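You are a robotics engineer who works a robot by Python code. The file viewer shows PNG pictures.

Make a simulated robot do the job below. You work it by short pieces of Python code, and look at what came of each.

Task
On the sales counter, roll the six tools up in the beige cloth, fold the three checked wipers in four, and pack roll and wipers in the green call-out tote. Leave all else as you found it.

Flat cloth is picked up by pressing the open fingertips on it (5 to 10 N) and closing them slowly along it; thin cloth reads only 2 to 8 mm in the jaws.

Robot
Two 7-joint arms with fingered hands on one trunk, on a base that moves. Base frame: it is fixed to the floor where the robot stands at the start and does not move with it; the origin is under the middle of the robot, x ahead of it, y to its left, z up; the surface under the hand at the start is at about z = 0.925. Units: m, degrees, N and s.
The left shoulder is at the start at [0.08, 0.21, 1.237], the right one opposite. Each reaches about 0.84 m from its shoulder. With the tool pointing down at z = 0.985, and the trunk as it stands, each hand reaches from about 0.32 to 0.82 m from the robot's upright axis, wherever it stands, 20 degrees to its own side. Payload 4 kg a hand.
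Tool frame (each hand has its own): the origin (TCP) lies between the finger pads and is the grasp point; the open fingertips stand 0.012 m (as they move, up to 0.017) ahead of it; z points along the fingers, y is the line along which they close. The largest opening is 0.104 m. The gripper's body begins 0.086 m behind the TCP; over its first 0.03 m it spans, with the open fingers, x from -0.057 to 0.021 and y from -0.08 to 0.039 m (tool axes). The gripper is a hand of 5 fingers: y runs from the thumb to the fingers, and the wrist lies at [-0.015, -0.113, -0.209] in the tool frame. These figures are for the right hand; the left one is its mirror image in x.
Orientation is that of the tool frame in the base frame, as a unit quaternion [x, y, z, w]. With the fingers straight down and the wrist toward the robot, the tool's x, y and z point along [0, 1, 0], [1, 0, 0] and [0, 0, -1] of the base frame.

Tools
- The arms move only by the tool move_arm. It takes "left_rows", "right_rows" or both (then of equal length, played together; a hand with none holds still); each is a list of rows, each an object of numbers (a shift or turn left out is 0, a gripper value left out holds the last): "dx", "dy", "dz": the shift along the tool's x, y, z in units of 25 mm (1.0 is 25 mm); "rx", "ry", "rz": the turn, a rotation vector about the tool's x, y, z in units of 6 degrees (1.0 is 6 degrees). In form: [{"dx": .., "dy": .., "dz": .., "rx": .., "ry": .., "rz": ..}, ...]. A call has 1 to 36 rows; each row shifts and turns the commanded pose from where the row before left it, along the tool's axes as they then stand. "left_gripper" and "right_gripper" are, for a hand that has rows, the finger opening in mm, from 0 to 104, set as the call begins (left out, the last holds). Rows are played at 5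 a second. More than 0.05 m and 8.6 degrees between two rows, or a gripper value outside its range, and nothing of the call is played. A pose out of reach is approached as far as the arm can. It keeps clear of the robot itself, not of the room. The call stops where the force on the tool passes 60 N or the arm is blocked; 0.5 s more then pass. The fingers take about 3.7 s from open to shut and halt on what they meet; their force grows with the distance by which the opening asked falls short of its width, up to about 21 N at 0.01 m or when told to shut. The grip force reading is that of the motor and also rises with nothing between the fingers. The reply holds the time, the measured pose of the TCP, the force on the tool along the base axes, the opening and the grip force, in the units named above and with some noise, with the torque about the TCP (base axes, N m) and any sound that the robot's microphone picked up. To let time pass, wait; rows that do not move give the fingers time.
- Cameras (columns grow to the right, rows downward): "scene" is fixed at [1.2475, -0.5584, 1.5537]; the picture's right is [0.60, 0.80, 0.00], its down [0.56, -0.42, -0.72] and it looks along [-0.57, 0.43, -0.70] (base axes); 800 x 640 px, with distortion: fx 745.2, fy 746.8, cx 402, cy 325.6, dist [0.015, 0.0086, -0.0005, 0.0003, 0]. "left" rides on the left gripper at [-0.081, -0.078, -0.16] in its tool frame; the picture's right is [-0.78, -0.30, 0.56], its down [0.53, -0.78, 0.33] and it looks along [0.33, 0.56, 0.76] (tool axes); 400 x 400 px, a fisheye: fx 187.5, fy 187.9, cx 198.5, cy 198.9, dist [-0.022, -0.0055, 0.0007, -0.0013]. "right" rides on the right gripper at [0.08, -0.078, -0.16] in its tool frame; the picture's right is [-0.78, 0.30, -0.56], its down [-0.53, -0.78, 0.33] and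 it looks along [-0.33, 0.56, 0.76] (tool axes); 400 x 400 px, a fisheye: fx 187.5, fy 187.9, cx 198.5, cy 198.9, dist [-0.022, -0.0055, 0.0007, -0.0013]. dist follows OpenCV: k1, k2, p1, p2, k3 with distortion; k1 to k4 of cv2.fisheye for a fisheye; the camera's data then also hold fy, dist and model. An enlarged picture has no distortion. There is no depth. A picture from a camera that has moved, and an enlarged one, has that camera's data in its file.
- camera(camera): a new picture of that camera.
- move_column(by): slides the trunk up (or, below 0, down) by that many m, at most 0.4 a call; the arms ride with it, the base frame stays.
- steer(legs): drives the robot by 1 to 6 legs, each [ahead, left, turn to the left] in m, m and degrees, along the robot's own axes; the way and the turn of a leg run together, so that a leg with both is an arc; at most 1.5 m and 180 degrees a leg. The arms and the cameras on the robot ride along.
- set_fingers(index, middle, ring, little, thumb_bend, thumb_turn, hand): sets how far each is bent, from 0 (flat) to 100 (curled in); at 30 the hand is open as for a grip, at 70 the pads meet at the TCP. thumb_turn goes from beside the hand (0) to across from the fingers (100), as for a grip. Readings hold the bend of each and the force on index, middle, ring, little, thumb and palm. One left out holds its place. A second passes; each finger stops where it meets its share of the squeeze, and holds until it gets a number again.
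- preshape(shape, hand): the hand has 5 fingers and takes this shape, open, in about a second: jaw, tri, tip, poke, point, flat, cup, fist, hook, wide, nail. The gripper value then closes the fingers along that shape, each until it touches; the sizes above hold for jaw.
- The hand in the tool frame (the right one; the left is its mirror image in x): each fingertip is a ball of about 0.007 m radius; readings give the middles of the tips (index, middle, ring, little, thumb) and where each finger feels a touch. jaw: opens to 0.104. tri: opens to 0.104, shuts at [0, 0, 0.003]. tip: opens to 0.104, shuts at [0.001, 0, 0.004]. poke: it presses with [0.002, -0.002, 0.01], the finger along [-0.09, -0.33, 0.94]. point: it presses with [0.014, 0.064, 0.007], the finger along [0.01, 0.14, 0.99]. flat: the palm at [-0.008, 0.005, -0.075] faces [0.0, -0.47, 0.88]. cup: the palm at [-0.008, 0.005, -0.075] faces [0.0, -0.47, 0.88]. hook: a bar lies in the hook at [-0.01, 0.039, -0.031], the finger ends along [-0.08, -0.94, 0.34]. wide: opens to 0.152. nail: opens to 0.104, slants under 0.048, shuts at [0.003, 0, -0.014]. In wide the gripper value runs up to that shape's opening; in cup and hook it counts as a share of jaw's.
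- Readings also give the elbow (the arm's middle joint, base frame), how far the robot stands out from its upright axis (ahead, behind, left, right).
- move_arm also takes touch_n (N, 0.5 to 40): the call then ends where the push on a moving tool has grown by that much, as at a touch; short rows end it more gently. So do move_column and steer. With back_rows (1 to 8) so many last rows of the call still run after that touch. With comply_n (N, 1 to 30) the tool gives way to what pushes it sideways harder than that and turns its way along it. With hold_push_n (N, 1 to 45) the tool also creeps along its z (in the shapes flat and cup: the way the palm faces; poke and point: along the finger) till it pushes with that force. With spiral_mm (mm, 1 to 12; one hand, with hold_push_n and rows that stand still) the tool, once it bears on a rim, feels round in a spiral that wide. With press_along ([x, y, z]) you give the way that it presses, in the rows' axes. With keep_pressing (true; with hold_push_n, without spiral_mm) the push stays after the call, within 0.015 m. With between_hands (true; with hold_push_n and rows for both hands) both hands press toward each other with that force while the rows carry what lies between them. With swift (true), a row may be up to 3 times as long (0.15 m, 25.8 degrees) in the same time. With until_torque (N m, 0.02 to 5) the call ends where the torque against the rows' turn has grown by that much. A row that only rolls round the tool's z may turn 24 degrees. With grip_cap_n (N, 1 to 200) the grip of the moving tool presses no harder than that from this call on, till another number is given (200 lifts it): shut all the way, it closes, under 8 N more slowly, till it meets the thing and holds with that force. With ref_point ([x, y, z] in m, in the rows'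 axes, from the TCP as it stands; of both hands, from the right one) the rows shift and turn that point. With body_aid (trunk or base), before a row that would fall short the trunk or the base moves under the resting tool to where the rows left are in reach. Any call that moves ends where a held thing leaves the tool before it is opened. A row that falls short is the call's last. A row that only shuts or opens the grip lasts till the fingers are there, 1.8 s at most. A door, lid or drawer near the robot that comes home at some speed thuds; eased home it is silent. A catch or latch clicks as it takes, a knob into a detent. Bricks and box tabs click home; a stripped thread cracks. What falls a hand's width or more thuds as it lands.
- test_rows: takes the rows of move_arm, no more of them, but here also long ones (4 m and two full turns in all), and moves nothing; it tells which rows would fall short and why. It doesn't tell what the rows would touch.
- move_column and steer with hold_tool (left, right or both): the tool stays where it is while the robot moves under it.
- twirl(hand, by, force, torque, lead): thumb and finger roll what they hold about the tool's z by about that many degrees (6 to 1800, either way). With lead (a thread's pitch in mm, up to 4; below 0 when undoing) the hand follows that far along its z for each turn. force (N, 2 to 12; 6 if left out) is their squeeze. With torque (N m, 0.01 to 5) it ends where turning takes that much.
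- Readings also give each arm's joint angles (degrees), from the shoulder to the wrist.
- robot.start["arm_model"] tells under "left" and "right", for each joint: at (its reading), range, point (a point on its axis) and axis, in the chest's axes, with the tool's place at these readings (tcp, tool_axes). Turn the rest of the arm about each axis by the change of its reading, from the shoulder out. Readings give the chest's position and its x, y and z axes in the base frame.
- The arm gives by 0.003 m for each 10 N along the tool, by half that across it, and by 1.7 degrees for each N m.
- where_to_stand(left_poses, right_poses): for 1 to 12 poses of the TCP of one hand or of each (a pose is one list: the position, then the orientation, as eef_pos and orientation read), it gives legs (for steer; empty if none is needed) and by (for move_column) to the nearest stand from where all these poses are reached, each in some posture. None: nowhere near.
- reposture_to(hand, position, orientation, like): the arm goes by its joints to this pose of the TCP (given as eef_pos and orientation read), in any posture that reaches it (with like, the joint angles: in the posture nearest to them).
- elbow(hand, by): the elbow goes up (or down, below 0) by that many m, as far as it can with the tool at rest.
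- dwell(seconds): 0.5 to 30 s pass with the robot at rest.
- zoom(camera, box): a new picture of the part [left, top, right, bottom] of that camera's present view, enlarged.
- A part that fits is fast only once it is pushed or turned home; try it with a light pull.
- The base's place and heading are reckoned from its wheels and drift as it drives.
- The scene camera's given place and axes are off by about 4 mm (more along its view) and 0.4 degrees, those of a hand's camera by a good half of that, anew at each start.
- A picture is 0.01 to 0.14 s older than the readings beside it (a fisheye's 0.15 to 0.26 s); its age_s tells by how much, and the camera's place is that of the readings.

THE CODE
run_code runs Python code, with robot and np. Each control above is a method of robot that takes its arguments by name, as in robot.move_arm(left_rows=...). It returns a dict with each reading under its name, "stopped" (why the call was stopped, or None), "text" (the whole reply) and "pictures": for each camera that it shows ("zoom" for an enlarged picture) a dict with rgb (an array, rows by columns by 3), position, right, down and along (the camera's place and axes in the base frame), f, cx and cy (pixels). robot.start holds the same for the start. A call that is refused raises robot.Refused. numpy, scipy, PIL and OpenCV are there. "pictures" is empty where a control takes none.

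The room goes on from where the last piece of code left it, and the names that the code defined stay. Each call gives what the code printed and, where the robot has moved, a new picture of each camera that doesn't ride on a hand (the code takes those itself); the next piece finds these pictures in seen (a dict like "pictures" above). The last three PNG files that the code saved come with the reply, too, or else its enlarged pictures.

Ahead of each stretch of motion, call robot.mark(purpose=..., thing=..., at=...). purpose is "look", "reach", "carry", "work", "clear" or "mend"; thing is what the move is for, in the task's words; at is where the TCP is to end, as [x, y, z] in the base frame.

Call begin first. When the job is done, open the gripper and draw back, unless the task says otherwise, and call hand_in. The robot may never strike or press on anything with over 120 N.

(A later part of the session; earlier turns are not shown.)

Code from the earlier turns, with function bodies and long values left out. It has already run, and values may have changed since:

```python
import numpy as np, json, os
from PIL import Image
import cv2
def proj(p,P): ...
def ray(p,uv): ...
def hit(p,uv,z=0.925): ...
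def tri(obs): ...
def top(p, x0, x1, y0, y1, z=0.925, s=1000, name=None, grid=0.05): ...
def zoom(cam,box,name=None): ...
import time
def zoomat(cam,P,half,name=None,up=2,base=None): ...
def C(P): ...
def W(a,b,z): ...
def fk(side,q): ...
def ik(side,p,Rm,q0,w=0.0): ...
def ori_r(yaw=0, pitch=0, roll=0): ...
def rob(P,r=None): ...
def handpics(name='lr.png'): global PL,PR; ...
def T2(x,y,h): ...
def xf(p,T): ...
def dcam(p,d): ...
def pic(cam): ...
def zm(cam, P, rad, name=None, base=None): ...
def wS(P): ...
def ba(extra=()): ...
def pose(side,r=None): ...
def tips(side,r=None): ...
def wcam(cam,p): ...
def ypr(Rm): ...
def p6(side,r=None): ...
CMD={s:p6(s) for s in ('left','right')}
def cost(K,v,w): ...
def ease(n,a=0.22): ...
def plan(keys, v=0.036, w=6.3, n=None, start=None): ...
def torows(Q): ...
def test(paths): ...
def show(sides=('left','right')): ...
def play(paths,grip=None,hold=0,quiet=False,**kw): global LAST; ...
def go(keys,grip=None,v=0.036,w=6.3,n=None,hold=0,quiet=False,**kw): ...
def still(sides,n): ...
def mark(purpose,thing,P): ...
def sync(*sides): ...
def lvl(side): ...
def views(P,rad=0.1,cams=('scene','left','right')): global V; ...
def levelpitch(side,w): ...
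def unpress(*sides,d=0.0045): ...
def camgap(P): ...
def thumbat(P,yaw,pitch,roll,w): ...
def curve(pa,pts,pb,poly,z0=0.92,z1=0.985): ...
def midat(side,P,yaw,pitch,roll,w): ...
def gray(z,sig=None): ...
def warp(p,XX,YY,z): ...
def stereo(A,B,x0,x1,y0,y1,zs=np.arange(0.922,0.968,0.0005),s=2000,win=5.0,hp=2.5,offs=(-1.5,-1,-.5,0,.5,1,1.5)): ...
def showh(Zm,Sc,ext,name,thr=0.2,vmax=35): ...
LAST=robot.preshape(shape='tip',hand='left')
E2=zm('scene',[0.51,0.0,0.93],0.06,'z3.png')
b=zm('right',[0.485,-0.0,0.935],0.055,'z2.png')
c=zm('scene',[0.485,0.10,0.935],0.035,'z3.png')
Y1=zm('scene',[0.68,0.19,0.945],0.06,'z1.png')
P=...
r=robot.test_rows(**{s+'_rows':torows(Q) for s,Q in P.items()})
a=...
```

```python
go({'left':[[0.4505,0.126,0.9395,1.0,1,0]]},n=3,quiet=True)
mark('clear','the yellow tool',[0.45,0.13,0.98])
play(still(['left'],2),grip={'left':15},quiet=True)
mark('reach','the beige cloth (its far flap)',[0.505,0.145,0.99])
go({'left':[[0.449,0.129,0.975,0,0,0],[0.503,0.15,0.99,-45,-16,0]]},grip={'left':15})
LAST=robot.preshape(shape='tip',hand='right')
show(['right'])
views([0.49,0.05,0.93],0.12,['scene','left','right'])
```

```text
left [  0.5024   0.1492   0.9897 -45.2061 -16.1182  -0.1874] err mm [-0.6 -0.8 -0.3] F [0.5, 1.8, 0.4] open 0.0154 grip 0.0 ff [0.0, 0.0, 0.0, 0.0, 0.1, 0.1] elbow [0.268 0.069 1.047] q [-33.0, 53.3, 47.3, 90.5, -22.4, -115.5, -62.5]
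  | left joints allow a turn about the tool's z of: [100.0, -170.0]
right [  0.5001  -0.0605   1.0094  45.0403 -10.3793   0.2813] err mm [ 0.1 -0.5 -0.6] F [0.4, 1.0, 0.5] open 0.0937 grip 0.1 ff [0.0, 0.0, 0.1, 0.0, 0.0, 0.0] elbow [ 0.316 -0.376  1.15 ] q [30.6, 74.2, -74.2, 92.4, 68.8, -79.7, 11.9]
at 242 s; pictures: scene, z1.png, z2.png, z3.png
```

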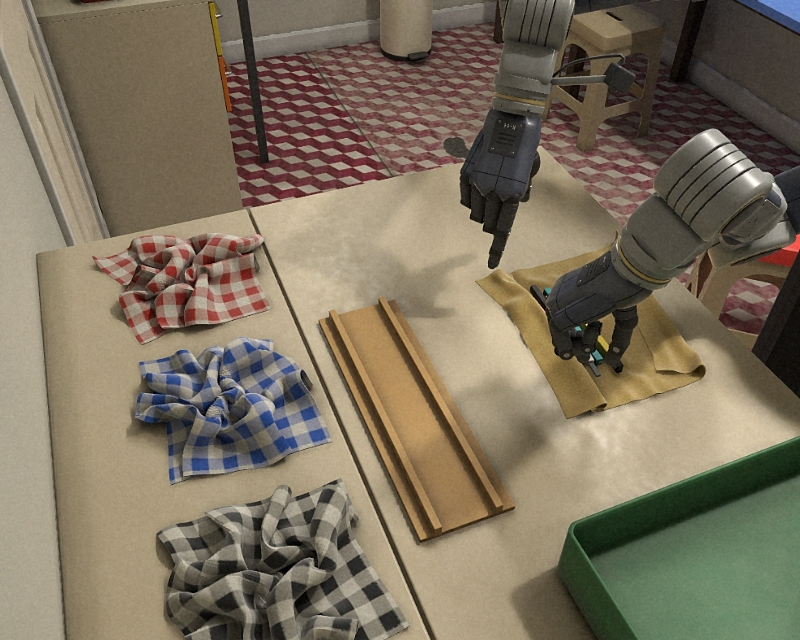

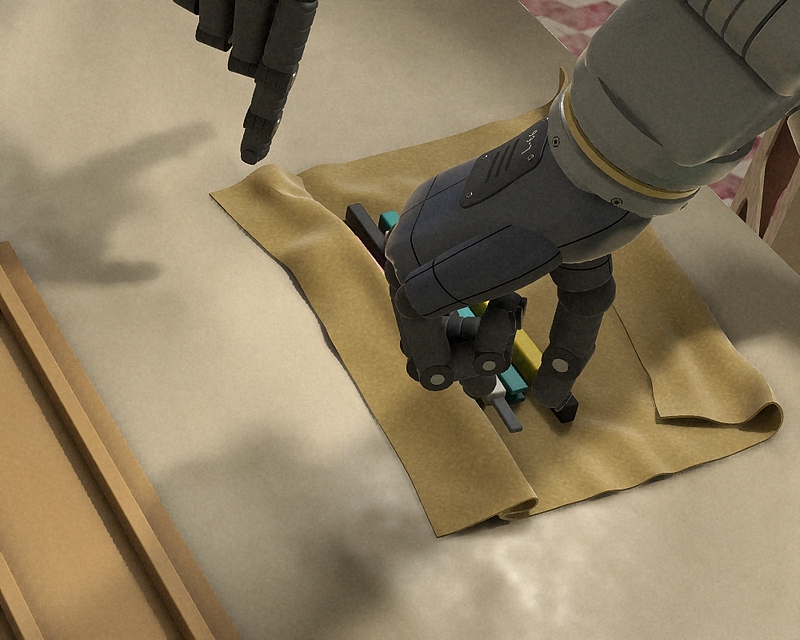

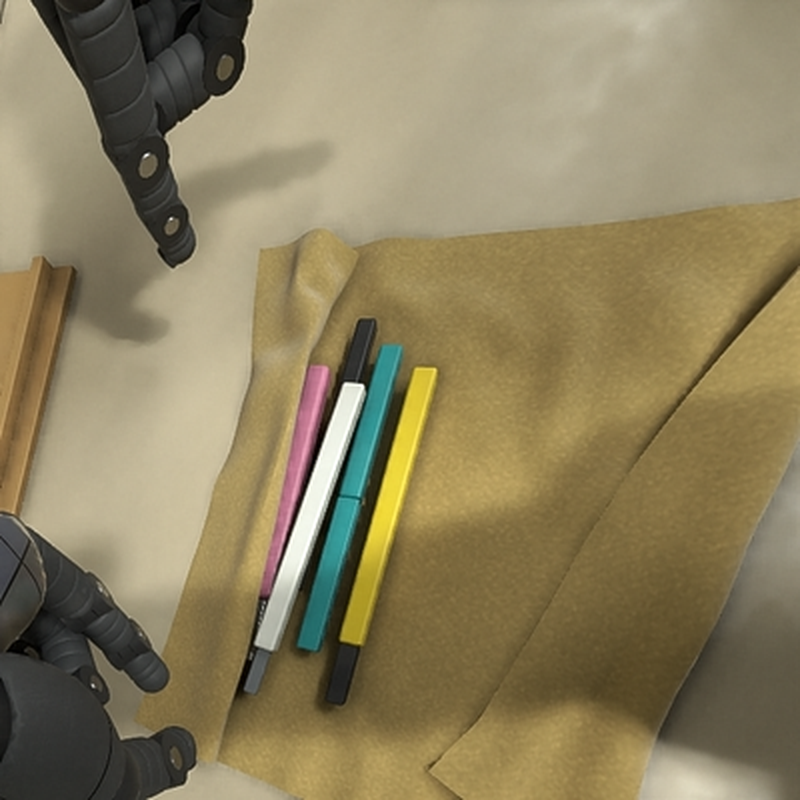

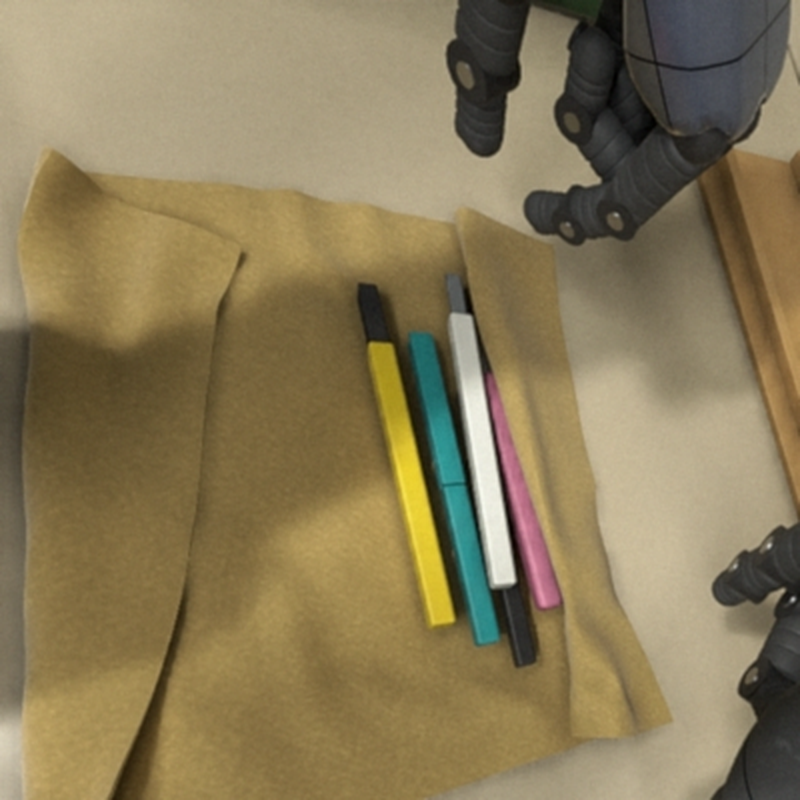

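```python
def idxat(P,yaw,pitch,roll,w):
    return np.r_[np.array(P)-ori_r(yaw,pitch,roll)@np.array([0,(w/2000+0.007),0.004]),yaw,pitch,roll]
Image.fromarray(np.hstack([top(V['left'],0.44,0.58,-0.10,0.20,z=0.927,s=3000,grid=0.02)])).save('z1.png')
Image.fromarray(np.hstack([top(V['right'],0.44,0.58,-0.10,0.20,z=0.927,s=3000,grid=0.02)])).save('z2.png')
Image.fromarray(np.hstack([top(V['scene'],0.44,0.58,-0.10,0.20,z=0.927,s=3000,grid=0.02)])).save('z3.png')
```

```text
at 242 s; pictures: z1.png, z2.png, z3.png
```

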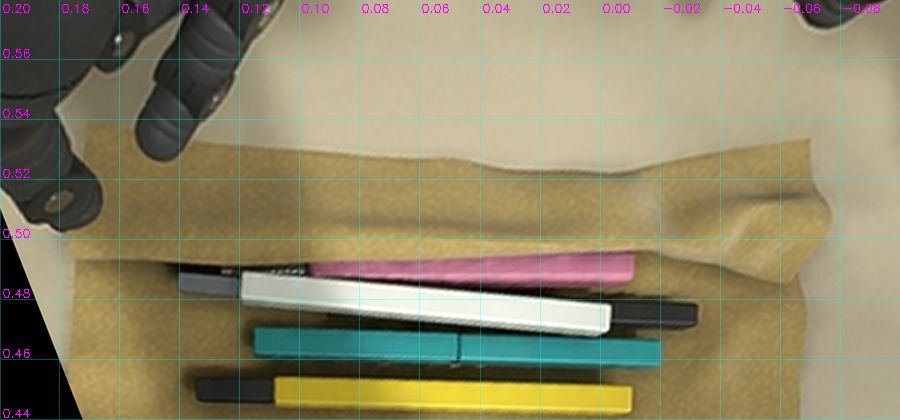

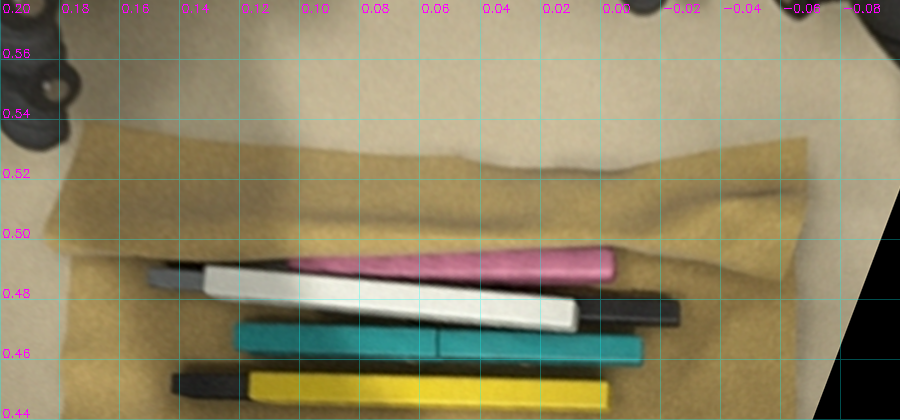

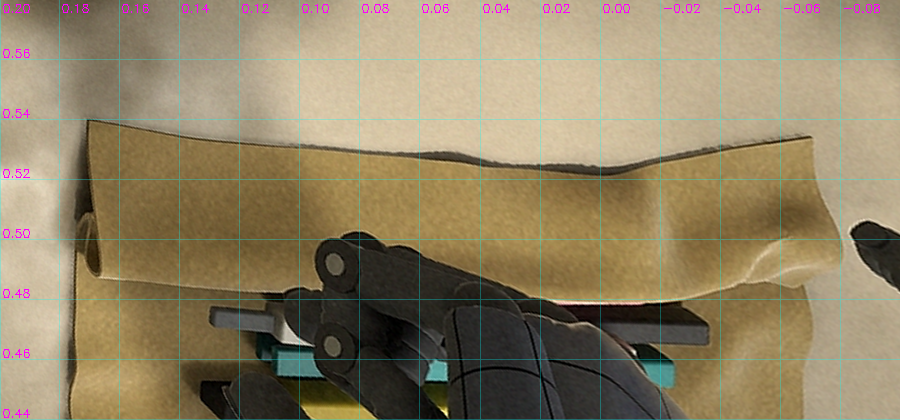

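```python
kl=idxat([0.5255,0.122,0.9355],-45,-16,0,46); kr=idxat([0.5195,-0.022,0.9355],45,-16,0,46)
up=np.array([0,0,0.025,0,0,0])
mark('reach','the beige cloth (its far flap)',kl)
P=plan({'left':[kl+up,kl],'right':[kr+up,kr]},n=10); print(camgap(P))
play(P,grip={'left':46,'right':46})
print(tips('left')[[0,4]],tips('right')[[0,4]])
play(still(['left','right'],4),hold_push_n=5)
print(tips('left')[[0,4]],tips('right')[[0,4]])
views([0.51,0.05,0.93],0.11,['scene','left','right'])
```

```text
[0.154 0.15  0.14  0.129 0.121 0.115 0.113 0.113 0.113 0.113 0.113]
left [  0.5052   0.1412   0.9465 -45.0504 -15.9575  -0.2074] err mm [-0.7 -0.4 -1.1] F [-0.4, -0.5, 1.7] open 0.044 grip 0.2 ff [0.1, 0.0, 0.0, 0.0, 0.1, 0.0] elbow [0.246 0.072 1.027] q [-35.3, 48.0, 49.7, 88.8, -19.0, -108.8, -60.8]
right [  0.5002  -0.0417   0.9476  44.8671 -16.2249   0.2696] err mm [ 0.4 -0.1 -0. ] F [-0.3, -1.2, 1.0] open 0.0455 grip 0.0 ff [0.0, 0.0, 0.1, 0.0, 0.1, 0.0] elbow [ 0.327 -0.348  1.134] q [24.5, 70.5, -79.9, 85.1, 65.0, -77.4, 12.7]
  | left joints allow a turn about the tool's z of: [100.0, -120.0]
  | right joints allow a turn about the tool's z of: [110.0, -100.0]
[[0.5251 0.1217 0.9351]
 [0.4848 0.1625 0.9518]] [[ 0.52   -0.022   0.935 ]
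 [ 0.4783 -0.0633  0.9532]]
left [  0.5048   0.1412   0.9459 -45.0337 -15.761   -0.0891] err mm [-1.1 -0.4 -1.7] F [-0.1, -0.4, 3.6] open 0.044 grip 0.0 ff [0.0, 0.0, 0.0, 0.1, 0.0, 0.0] elbow [0.245 0.071 1.026] q [-35.3, 47.8, 49.8, 88.9, -18.7, -108.6, -60.8]
right [  0.4989  -0.042    0.9446  44.9632 -15.782    0.164 ] err mm [-1.  -0.4 -3. ] F [-0.2, -2.2, 4.8] open 0.0453 grip 0.0 ff [0.3, 0.1, 0.0, 0.0, 0.0, 0.0] elbow [ 0.325 -0.348  1.131] q [25.0, 69.8, -80.1, 85.5, 64.5, -76.8, 12.6]
  | right_touch: [[0.0037, 0.0311, 0.0123], -, -, -, -]
  | left joints allow a turn about the tool's z of: [100.0, -130.0]
  | right joints allow a turn about the tool's z of: [120.0, -100.0]
[[0.5247 0.1217 0.9346]
 [0.4843 0.1625 0.9511]] [[ 0.518  -0.0228  0.9331]
 [ 0.4769 -0.0636  0.95  ]]
at 246 s; pictures: scene, z1.png, z2.png, z3.png
```

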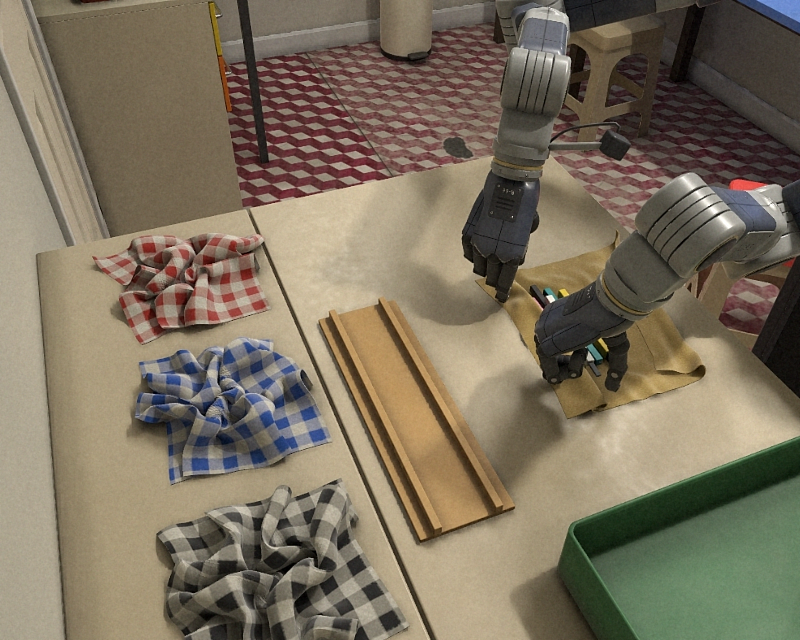

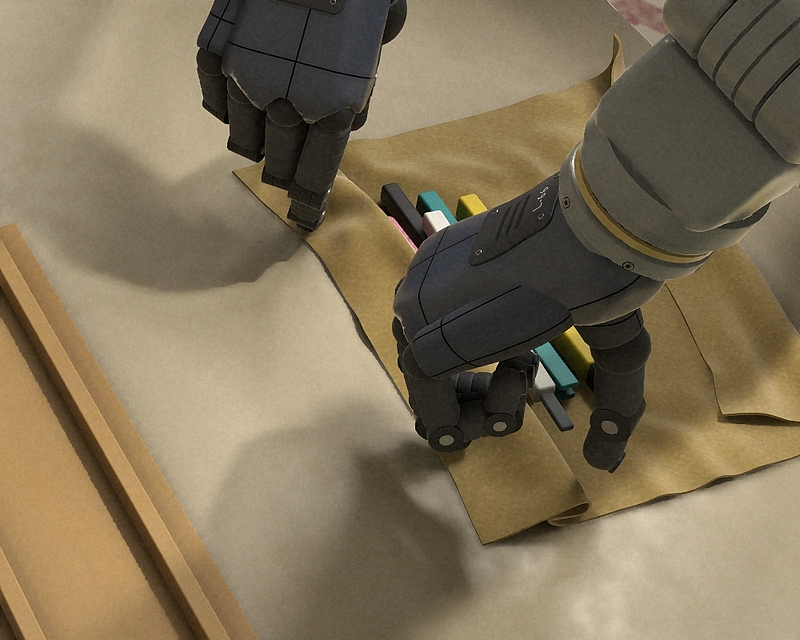

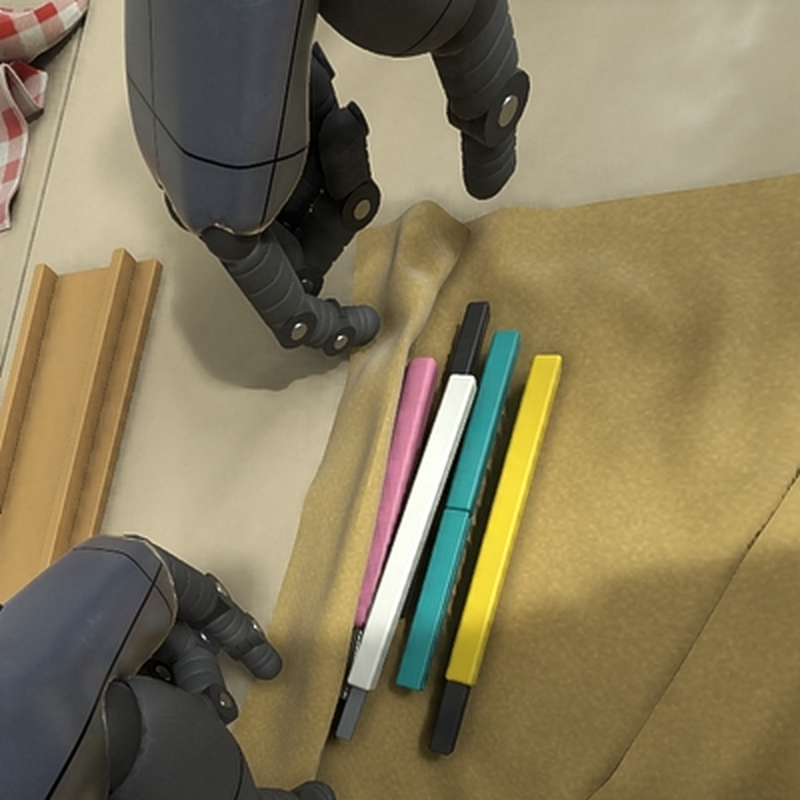

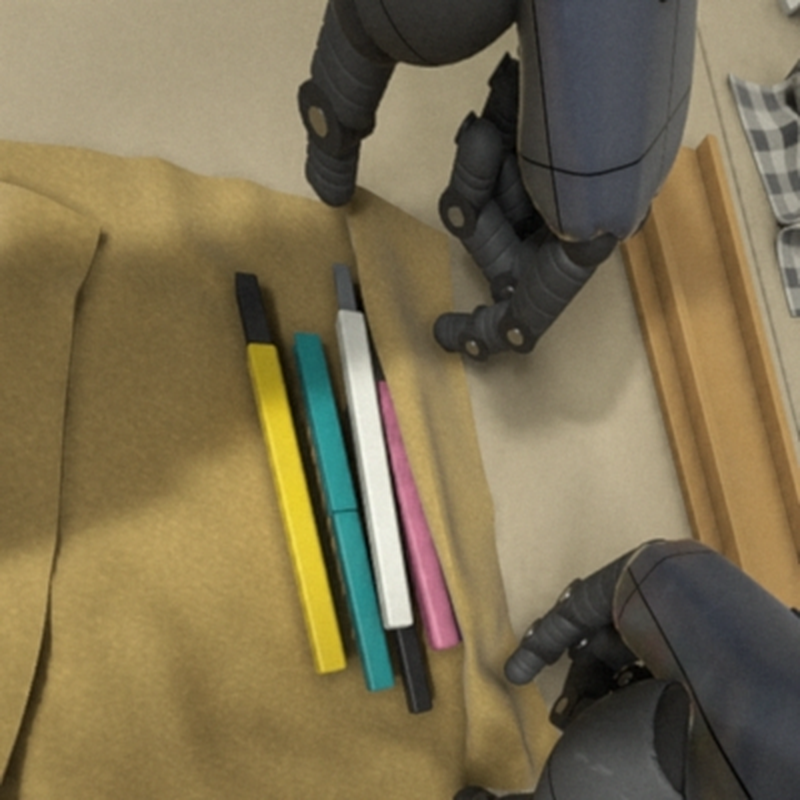

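```python
sync('left','right')
kl=CMD['left']+[0.098,0,0,0,0,0]; kr=CMD['right']+[0.104,0,0,0,0,0]
mark('work','the beige cloth (draw its flap flat)',kl)
go({'left':[kl],'right':[kr]},n=10,hold_push_n=6)
print(tips('left')[[0,4]],tips('right')[[0,4]])
views([0.56,0.05,0.93],0.12,['scene','left','right'])
```

```text
left [  0.6013   0.1424   0.9456 -45.0718 -15.2331  -0.0625] err mm [-1.5  1.3 -0.3] F [1.3, 4.5, 11.9] open 0.0455 grip 0.1 ff [1.0, 0.0, 0.0, 0.1, 0.1, 0.1] elbow [0.308 0.096 1.075] q [-22.8, 60.0, 45.1, 60.8, -20.5, -96.1, -58.4]
right [  0.6003  -0.0424   0.9447  45.1057 -15.2508   0.3991] err mm [-2.6 -0.4  0.1] F [-0.9, 3.9, 12.7] open 0.0451 grip 0.1 ff [4.2, 0.1, 0.1, 0.1, 0.1, 0.0] elbow [ 0.354 -0.295  1.148] q [12.9, 73.7, -73.2, 55.5, 69.6, -72.5, -6.0]
  | left_touch: [[-0.003, 0.0332, 0.012], -, -, -, -]
  | right_touch: [[0.0029, 0.032, 0.0119], -, -, -, -]
  | left joints allow a turn about the tool's z of: [50.0, -130.0]
  | right joints allow a turn about the tool's z of: [110.0, -40.0]
[[0.6212 0.1219 0.9336]
 [0.5809 0.1654 0.9506]] [[ 0.6199 -0.0223  0.9329]
 [ 0.5783 -0.0641  0.9498]]
at 248 s; pictures: scene, z1.png, z2.png, z3.png
```

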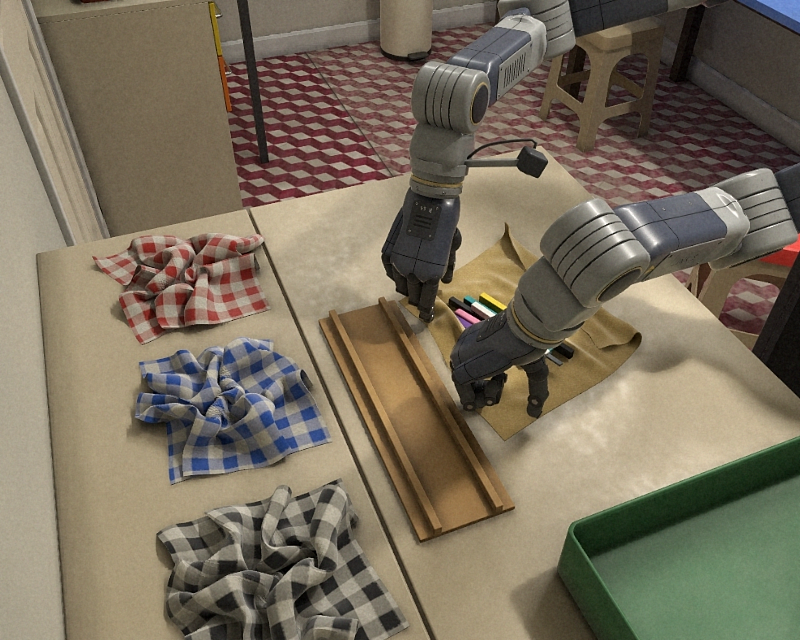

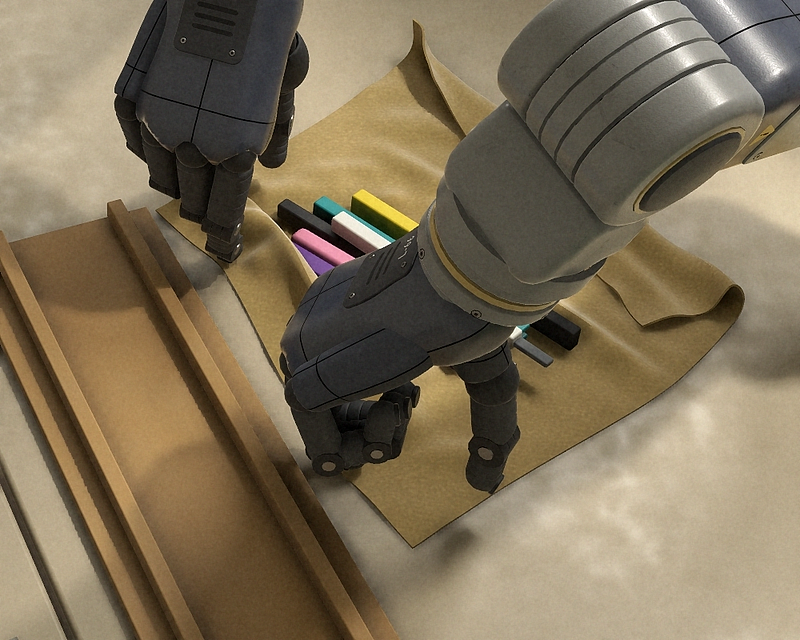

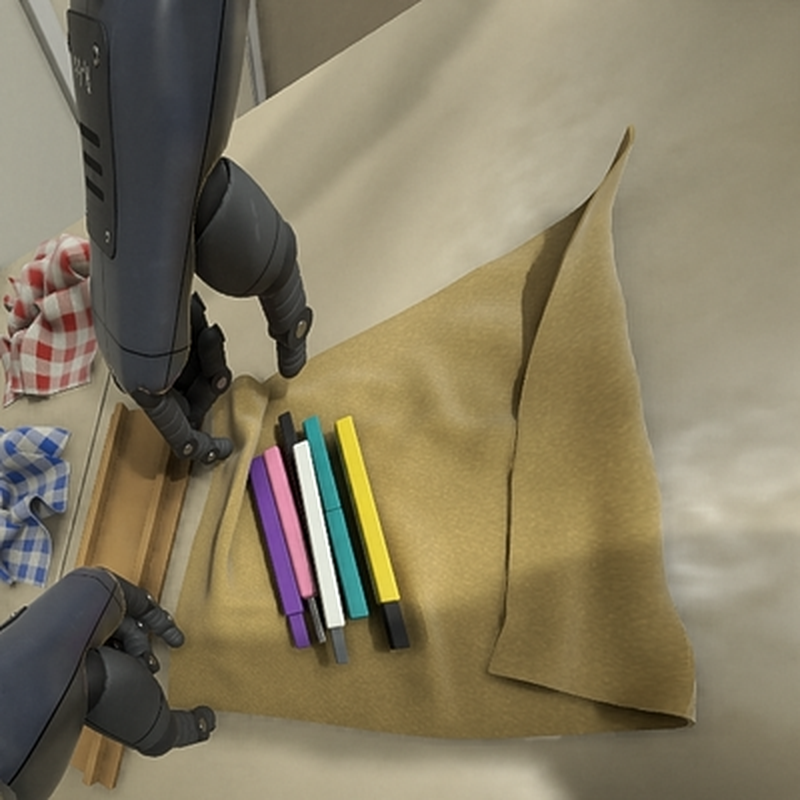

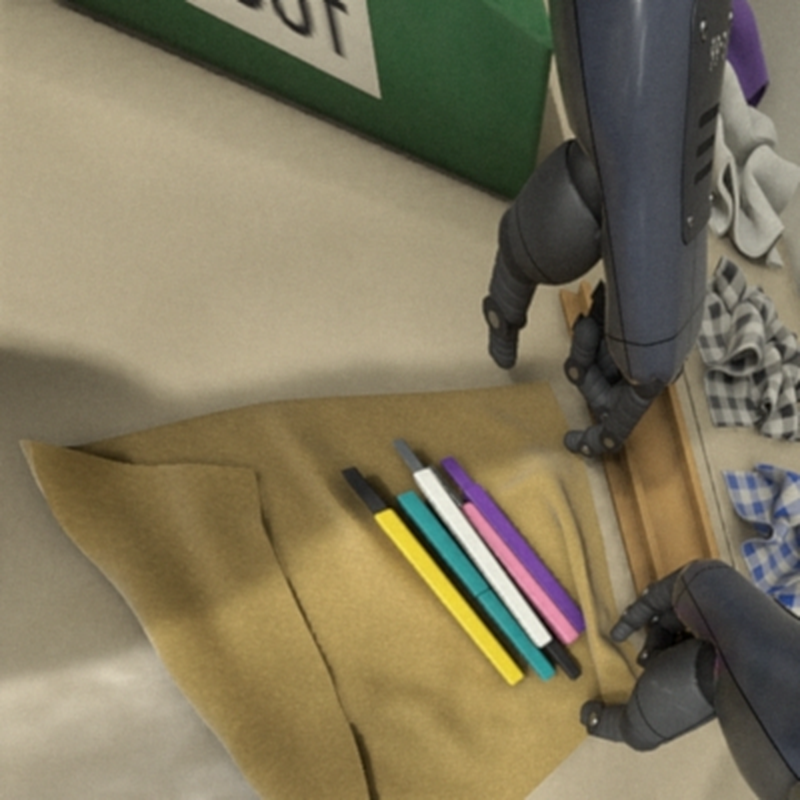

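```python
A=zm('left',[0.58,0.0,0.93],0.075,'z2.png'); B=zm('right',[0.59,-0.03,0.93],0.05,'z3.png')
Image.fromarray(top(V['left'],0.36,0.68,-0.16,0.22,z=0.928,s=2600,grid=0.02)).save('z1.png')
```

```text
at 248 s; pictures: z2.png, z3.png, z1.png
```

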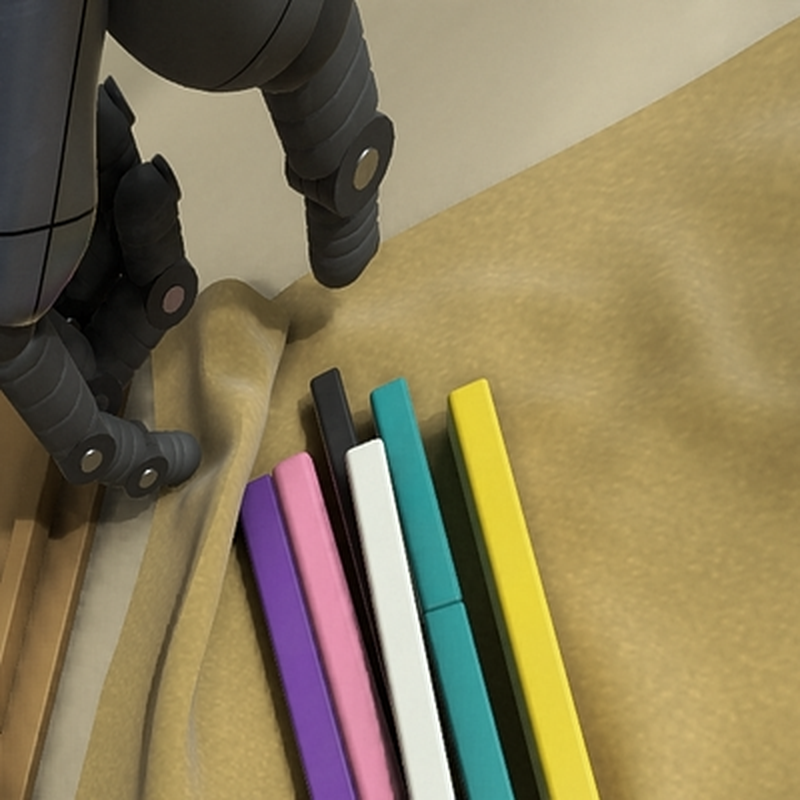

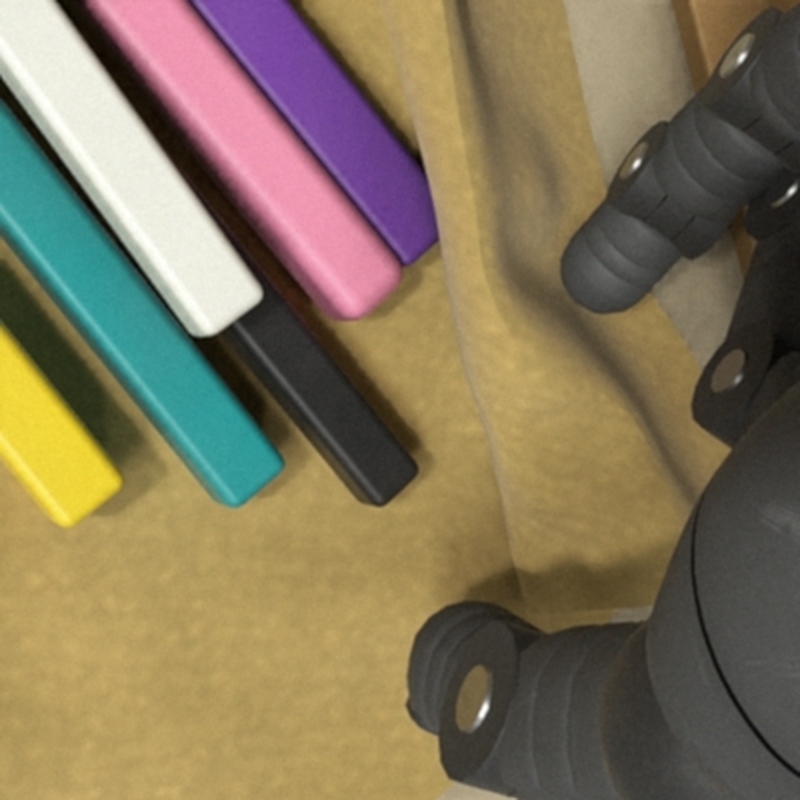

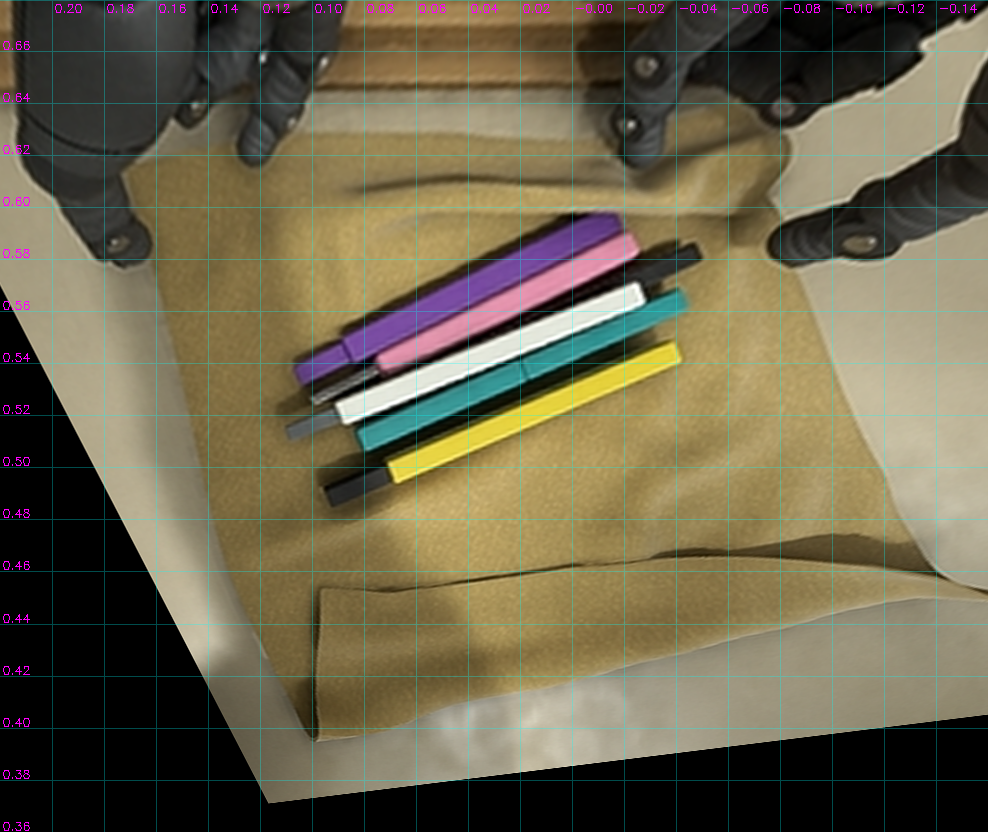

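```python
sync('right')
I0=tips('right')[0].copy(); I0[2]=0.9335
off=CMD['right']-idxat(tips('right')[0],*CMD['right'][3:],45); print(off)
mark('mend','the beige cloth (draw out the pleat)',idxat(I0,12,1,0,92))
go({'right':[idxat(I0,45,-8,0,45),idxat(I0,45,1.0,0,45)]},n=4,hold=2,hold_push_n=8)
print(tips('right')[[0,4]])
B=zm('left',[0.58,-0.03,0.93],0.06,'z1.png')
```

```text
[-0.0003 -0.0006  0.0002  0.      0.      0.    ]
right [ 0.6017 -0.0439  0.9358 45.0074  0.3322 -0.0887] err mm [ 2.7 -0.6 -1.2] F [-0.4, -0.2, 4.7] open 0.0359 grip 4.2 ff [2.3, 0.1, 0.1, 0.1, 0.0, 0.0] elbow [ 0.315 -0.342  1.103] q [24.7, 64.5, -73.0, 71.0, 63.1, -59.0, -5.0]
  | left_touch: [[-0.0027, 0.0327, 0.0124], -, -, -, -]
  | right_touch: [[0.0038, 0.0256, 0.0112], -, -, -, -]
  | right joints allow a turn about the tool's z of: [140.0, -70.0]
[[ 0.6182 -0.0265  0.9332]
 [ 0.5912 -0.0529  0.9343]]
at 250 s; pictures: scene, z1.png
```

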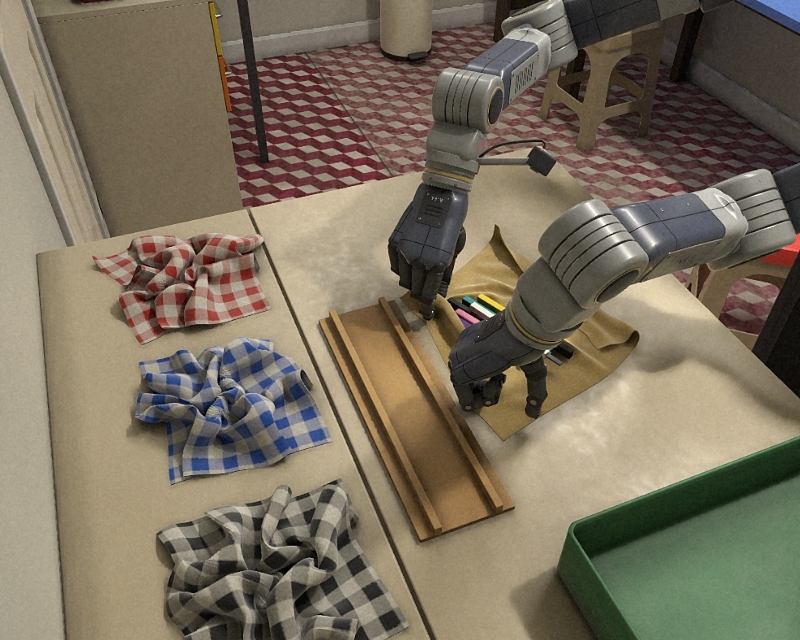

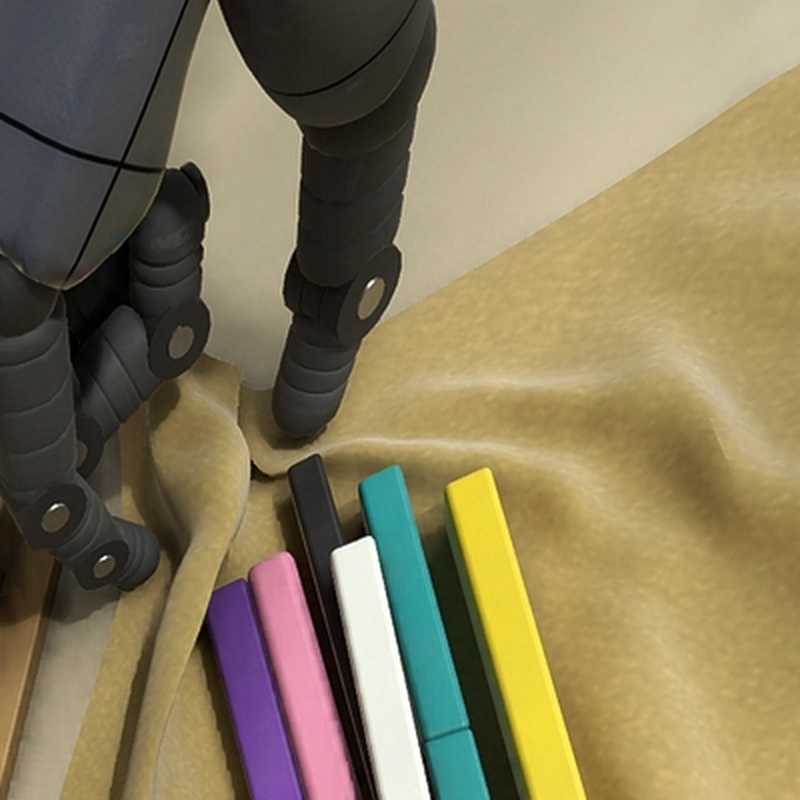

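```python
sync('right'); z0=CMD['right'][2]
ks=[idxat(I0,y,1.5,0,w) for y,w in [(30,58),(19,76),(12,94)]]
for k in ks: k[2]=z0+0.0008
go({'right':ks},n=10,hold=2,grip={'right':94},hold_push_n=6,grip_cap_n=20)
print(tips('right')[[0,4]])
views([0.54,0.04,0.93],0.12,['scene','left','right'])
```

```text
right [ 0.5661 -0.0351  0.9363 11.7786  1.1482 -0.0813] err mm [-0.9 -1.6 -0.3] F [-1.9, -0.6, 3.6] open 0.088 grip 0.5 ff [0.0, 0.0, 0.1, 0.0, 0.2, 0.1] elbow [ 0.306 -0.326  1.075] q [22.2, 58.3, -74.7, 86.7, 29.6, -74.0, 46.0]
  | left_touch: [[-0.0031, 0.0335, 0.0119], -, -, -, -]
  | right joints allow a turn about the tool's z of: [130.0, -130.0]
[[ 0.6115 -0.0259  0.9332]
 [ 0.5144 -0.0482  0.9318]]
at 253 s; pictures: scene, z1.png, z2.png, z3.png
```

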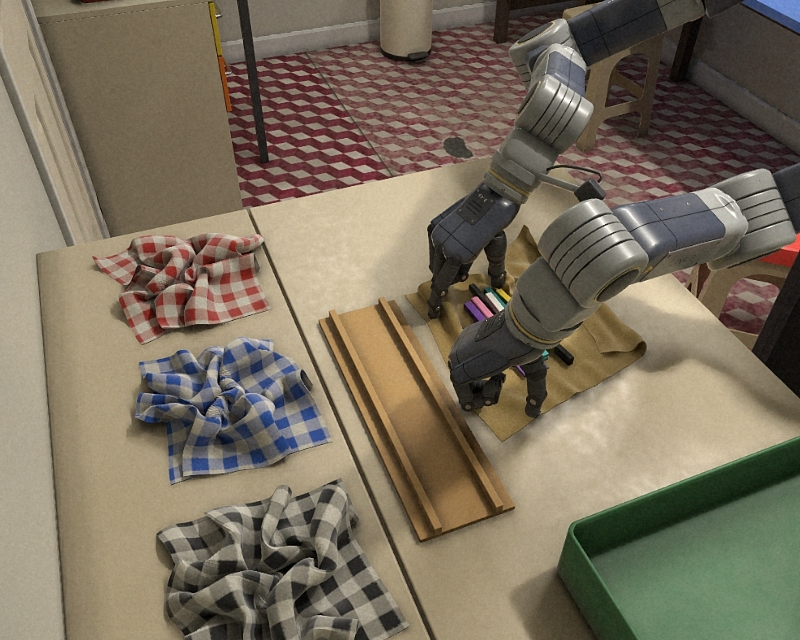

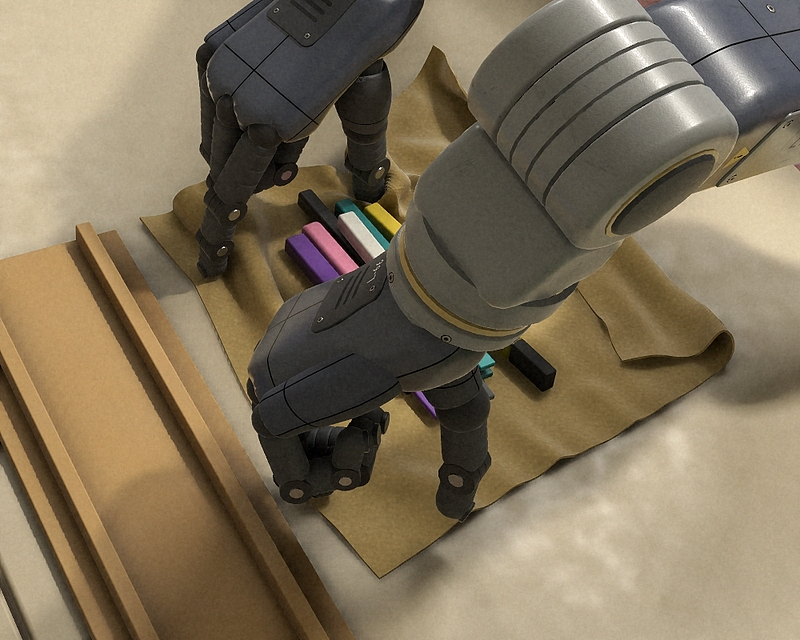

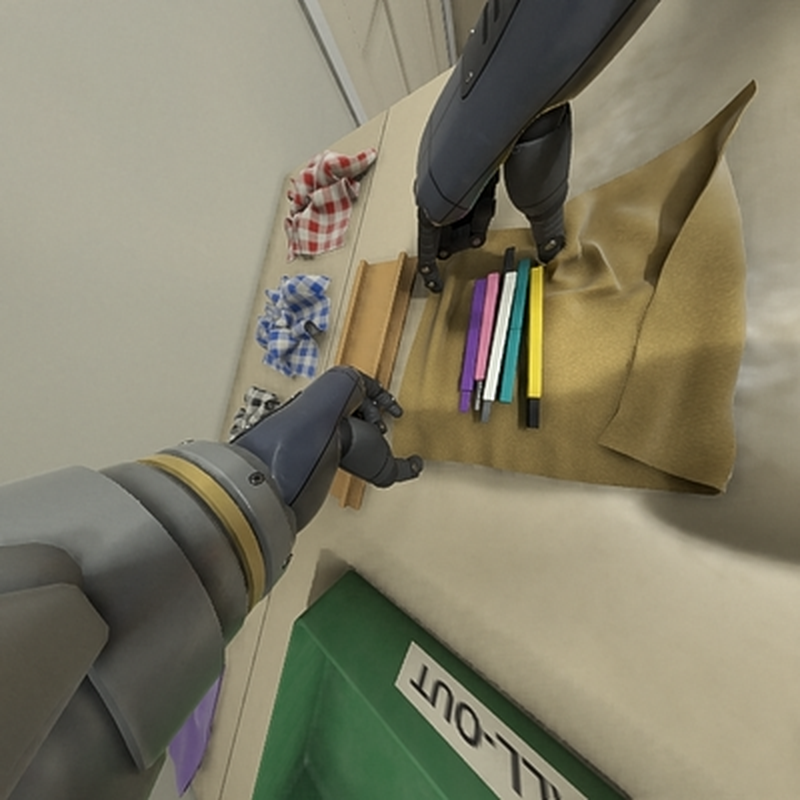

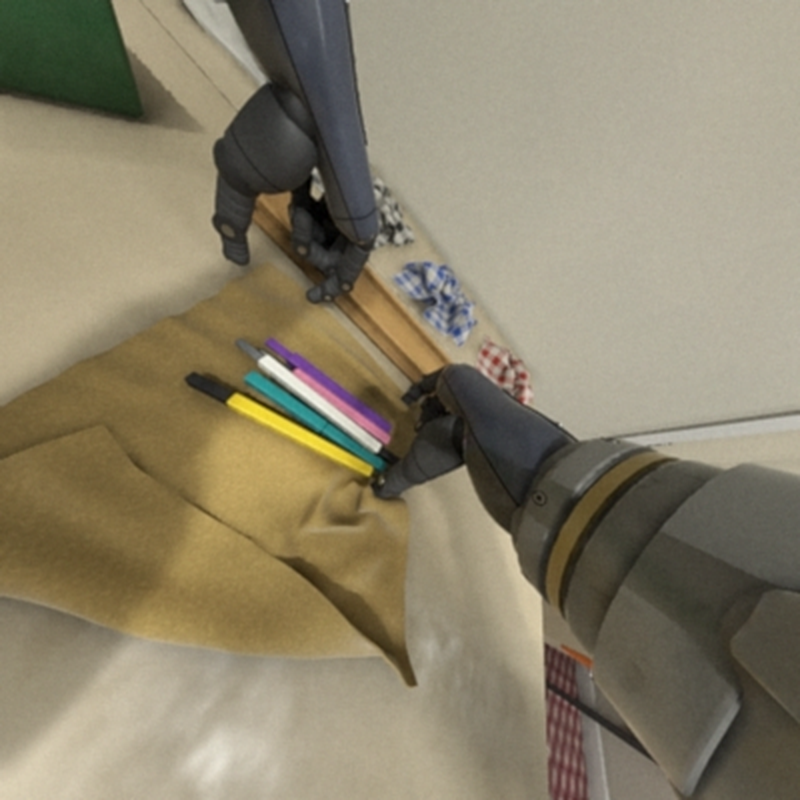

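```python
def tiles(cam,x0,x1,y0,y1,z=0.928,half=None):
    p=pic(cam); H,Wd=p['rgb'].shape[:2]
    XX,YY=np.meshgrid(np.linspace(x0,x1,25),np.linspace(y0,y1,25)); uv=proj(p,np.stack([XX,YY,np.full_like(XX,z)],-1)).reshape(-1,2)
    ok=(uv[:,0]>0)&(uv[:,0]<Wd)&(uv[:,1]>0)&(uv[:,1]<H); uv=uv[ok]
    half=half or (90 if cam=='scene' else 45); hx=int(half*Wd/H); out=[]
    while len(uv):
        u,v=uv[np.argmin(uv[:,0]+uv[:,1])]
        l=int(np.clip(u-0.5*hx,0,Wd-2*hx)); t=int(np.clip(v-0.5*half,0,H-2*half))
        out.append(wcam(cam,robot.zoom(camera=cam,box=[l,t,l+2*hx,t+2*half])['pictures']['zoom']))
        m=8
        ins=(uv[:,0]>=l+(m if l>0 else 0))&(uv[:,0]<=l+2*hx-(m if l+2*hx<Wd else 0))&(uv[:,1]>=t+(m if t>0 else 0))&(uv[:,1]<=t+2*half-(m if t+2*half<H else 0))
        ins[np.argmin(uv[:,0]+uv[:,1])]=True
        uv=uv[~ins]
    return out
def mosaic(cam,x0,x1,y0,y1,z=0.928,s=2500,name=None,grid=0.02,T=None):
    T=T or tiles(cam,x0,x1,y0,y1,z)
    H=int(round((x1-x0)*s)); W=int(round((y1-y0)*s))
    XX,YY=np.meshgrid(x1-(np.arange(H)+.5)/s,y1-(np.arange(W)+.5)/s,indexing='ij'); PP=np.stack([XX,YY,np.full_like(XX,z)],-1)
    acc=np.zeros((H,W,3)); ws=np.zeros((H,W))+1e-6
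    for p in T:
        uv=proj(p,PP).astype(np.float32); h,w=p['rgb'].shape[:2]
        wt=np.clip(np.minimum(np.minimum(uv[...,0],w-1-uv[...,0]),np.minimum(uv[...,1],h-1-uv[...,1])),0,None)**2*(((PP-p['position'])@p['along'])>0)
        acc+=cv2.remap(p['rgb'],uv[...,0],uv[...,1],cv2.INTER_CUBIC)*wt[...,None]; ws+=wt
    im=np.ascontiguousarray((acc/ws[...,None]).astype(np.uint8))
    if grid:
        ov=im.copy(); xs=np.arange(np.ceil(x0/grid-1e-6)*grid,x1,grid); ys=np.arange(np.ceil(y0/grid-1e-6)*grid,y1,grid)
        for x in xs: r=int((x1-x)*s); cv2.line(ov,(0,r),(W,r),(0,255,255),1)
        for y in ys: c=int((y1-y)*s); cv2.line(ov,(c,0),(c,H),(0,255,255),1)
        im=cv2.addWeighted(im,0.75,ov,0.25,0)
        for x in xs: cv2.putText(im,f'{x:.2f}',(2,int((x1-x)*s)-2),0,0.4,(255,0,255),1)
        for y in ys: cv2.putText(im,f'{y:.2f}',(int((y1-y)*s)+2,12),0,0.4,(255,0,255),1)
    if name: Image.fromarray(im).save(name)
    return im
t0=time.time()
mosaic('left',0.36,0.67,-0.17,0.21,name='z1.png'); mosaic('right',0.36,0.67,-0.17,0.21,name='z2.png'); mosaic('scene',0.36,0.67,-0.17,0.21,name='z3.png'); print(time.time()-t0)
```

```text
32.064361572265625
at 253 s; pictures: z1.png, z2.png, z3.png
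```

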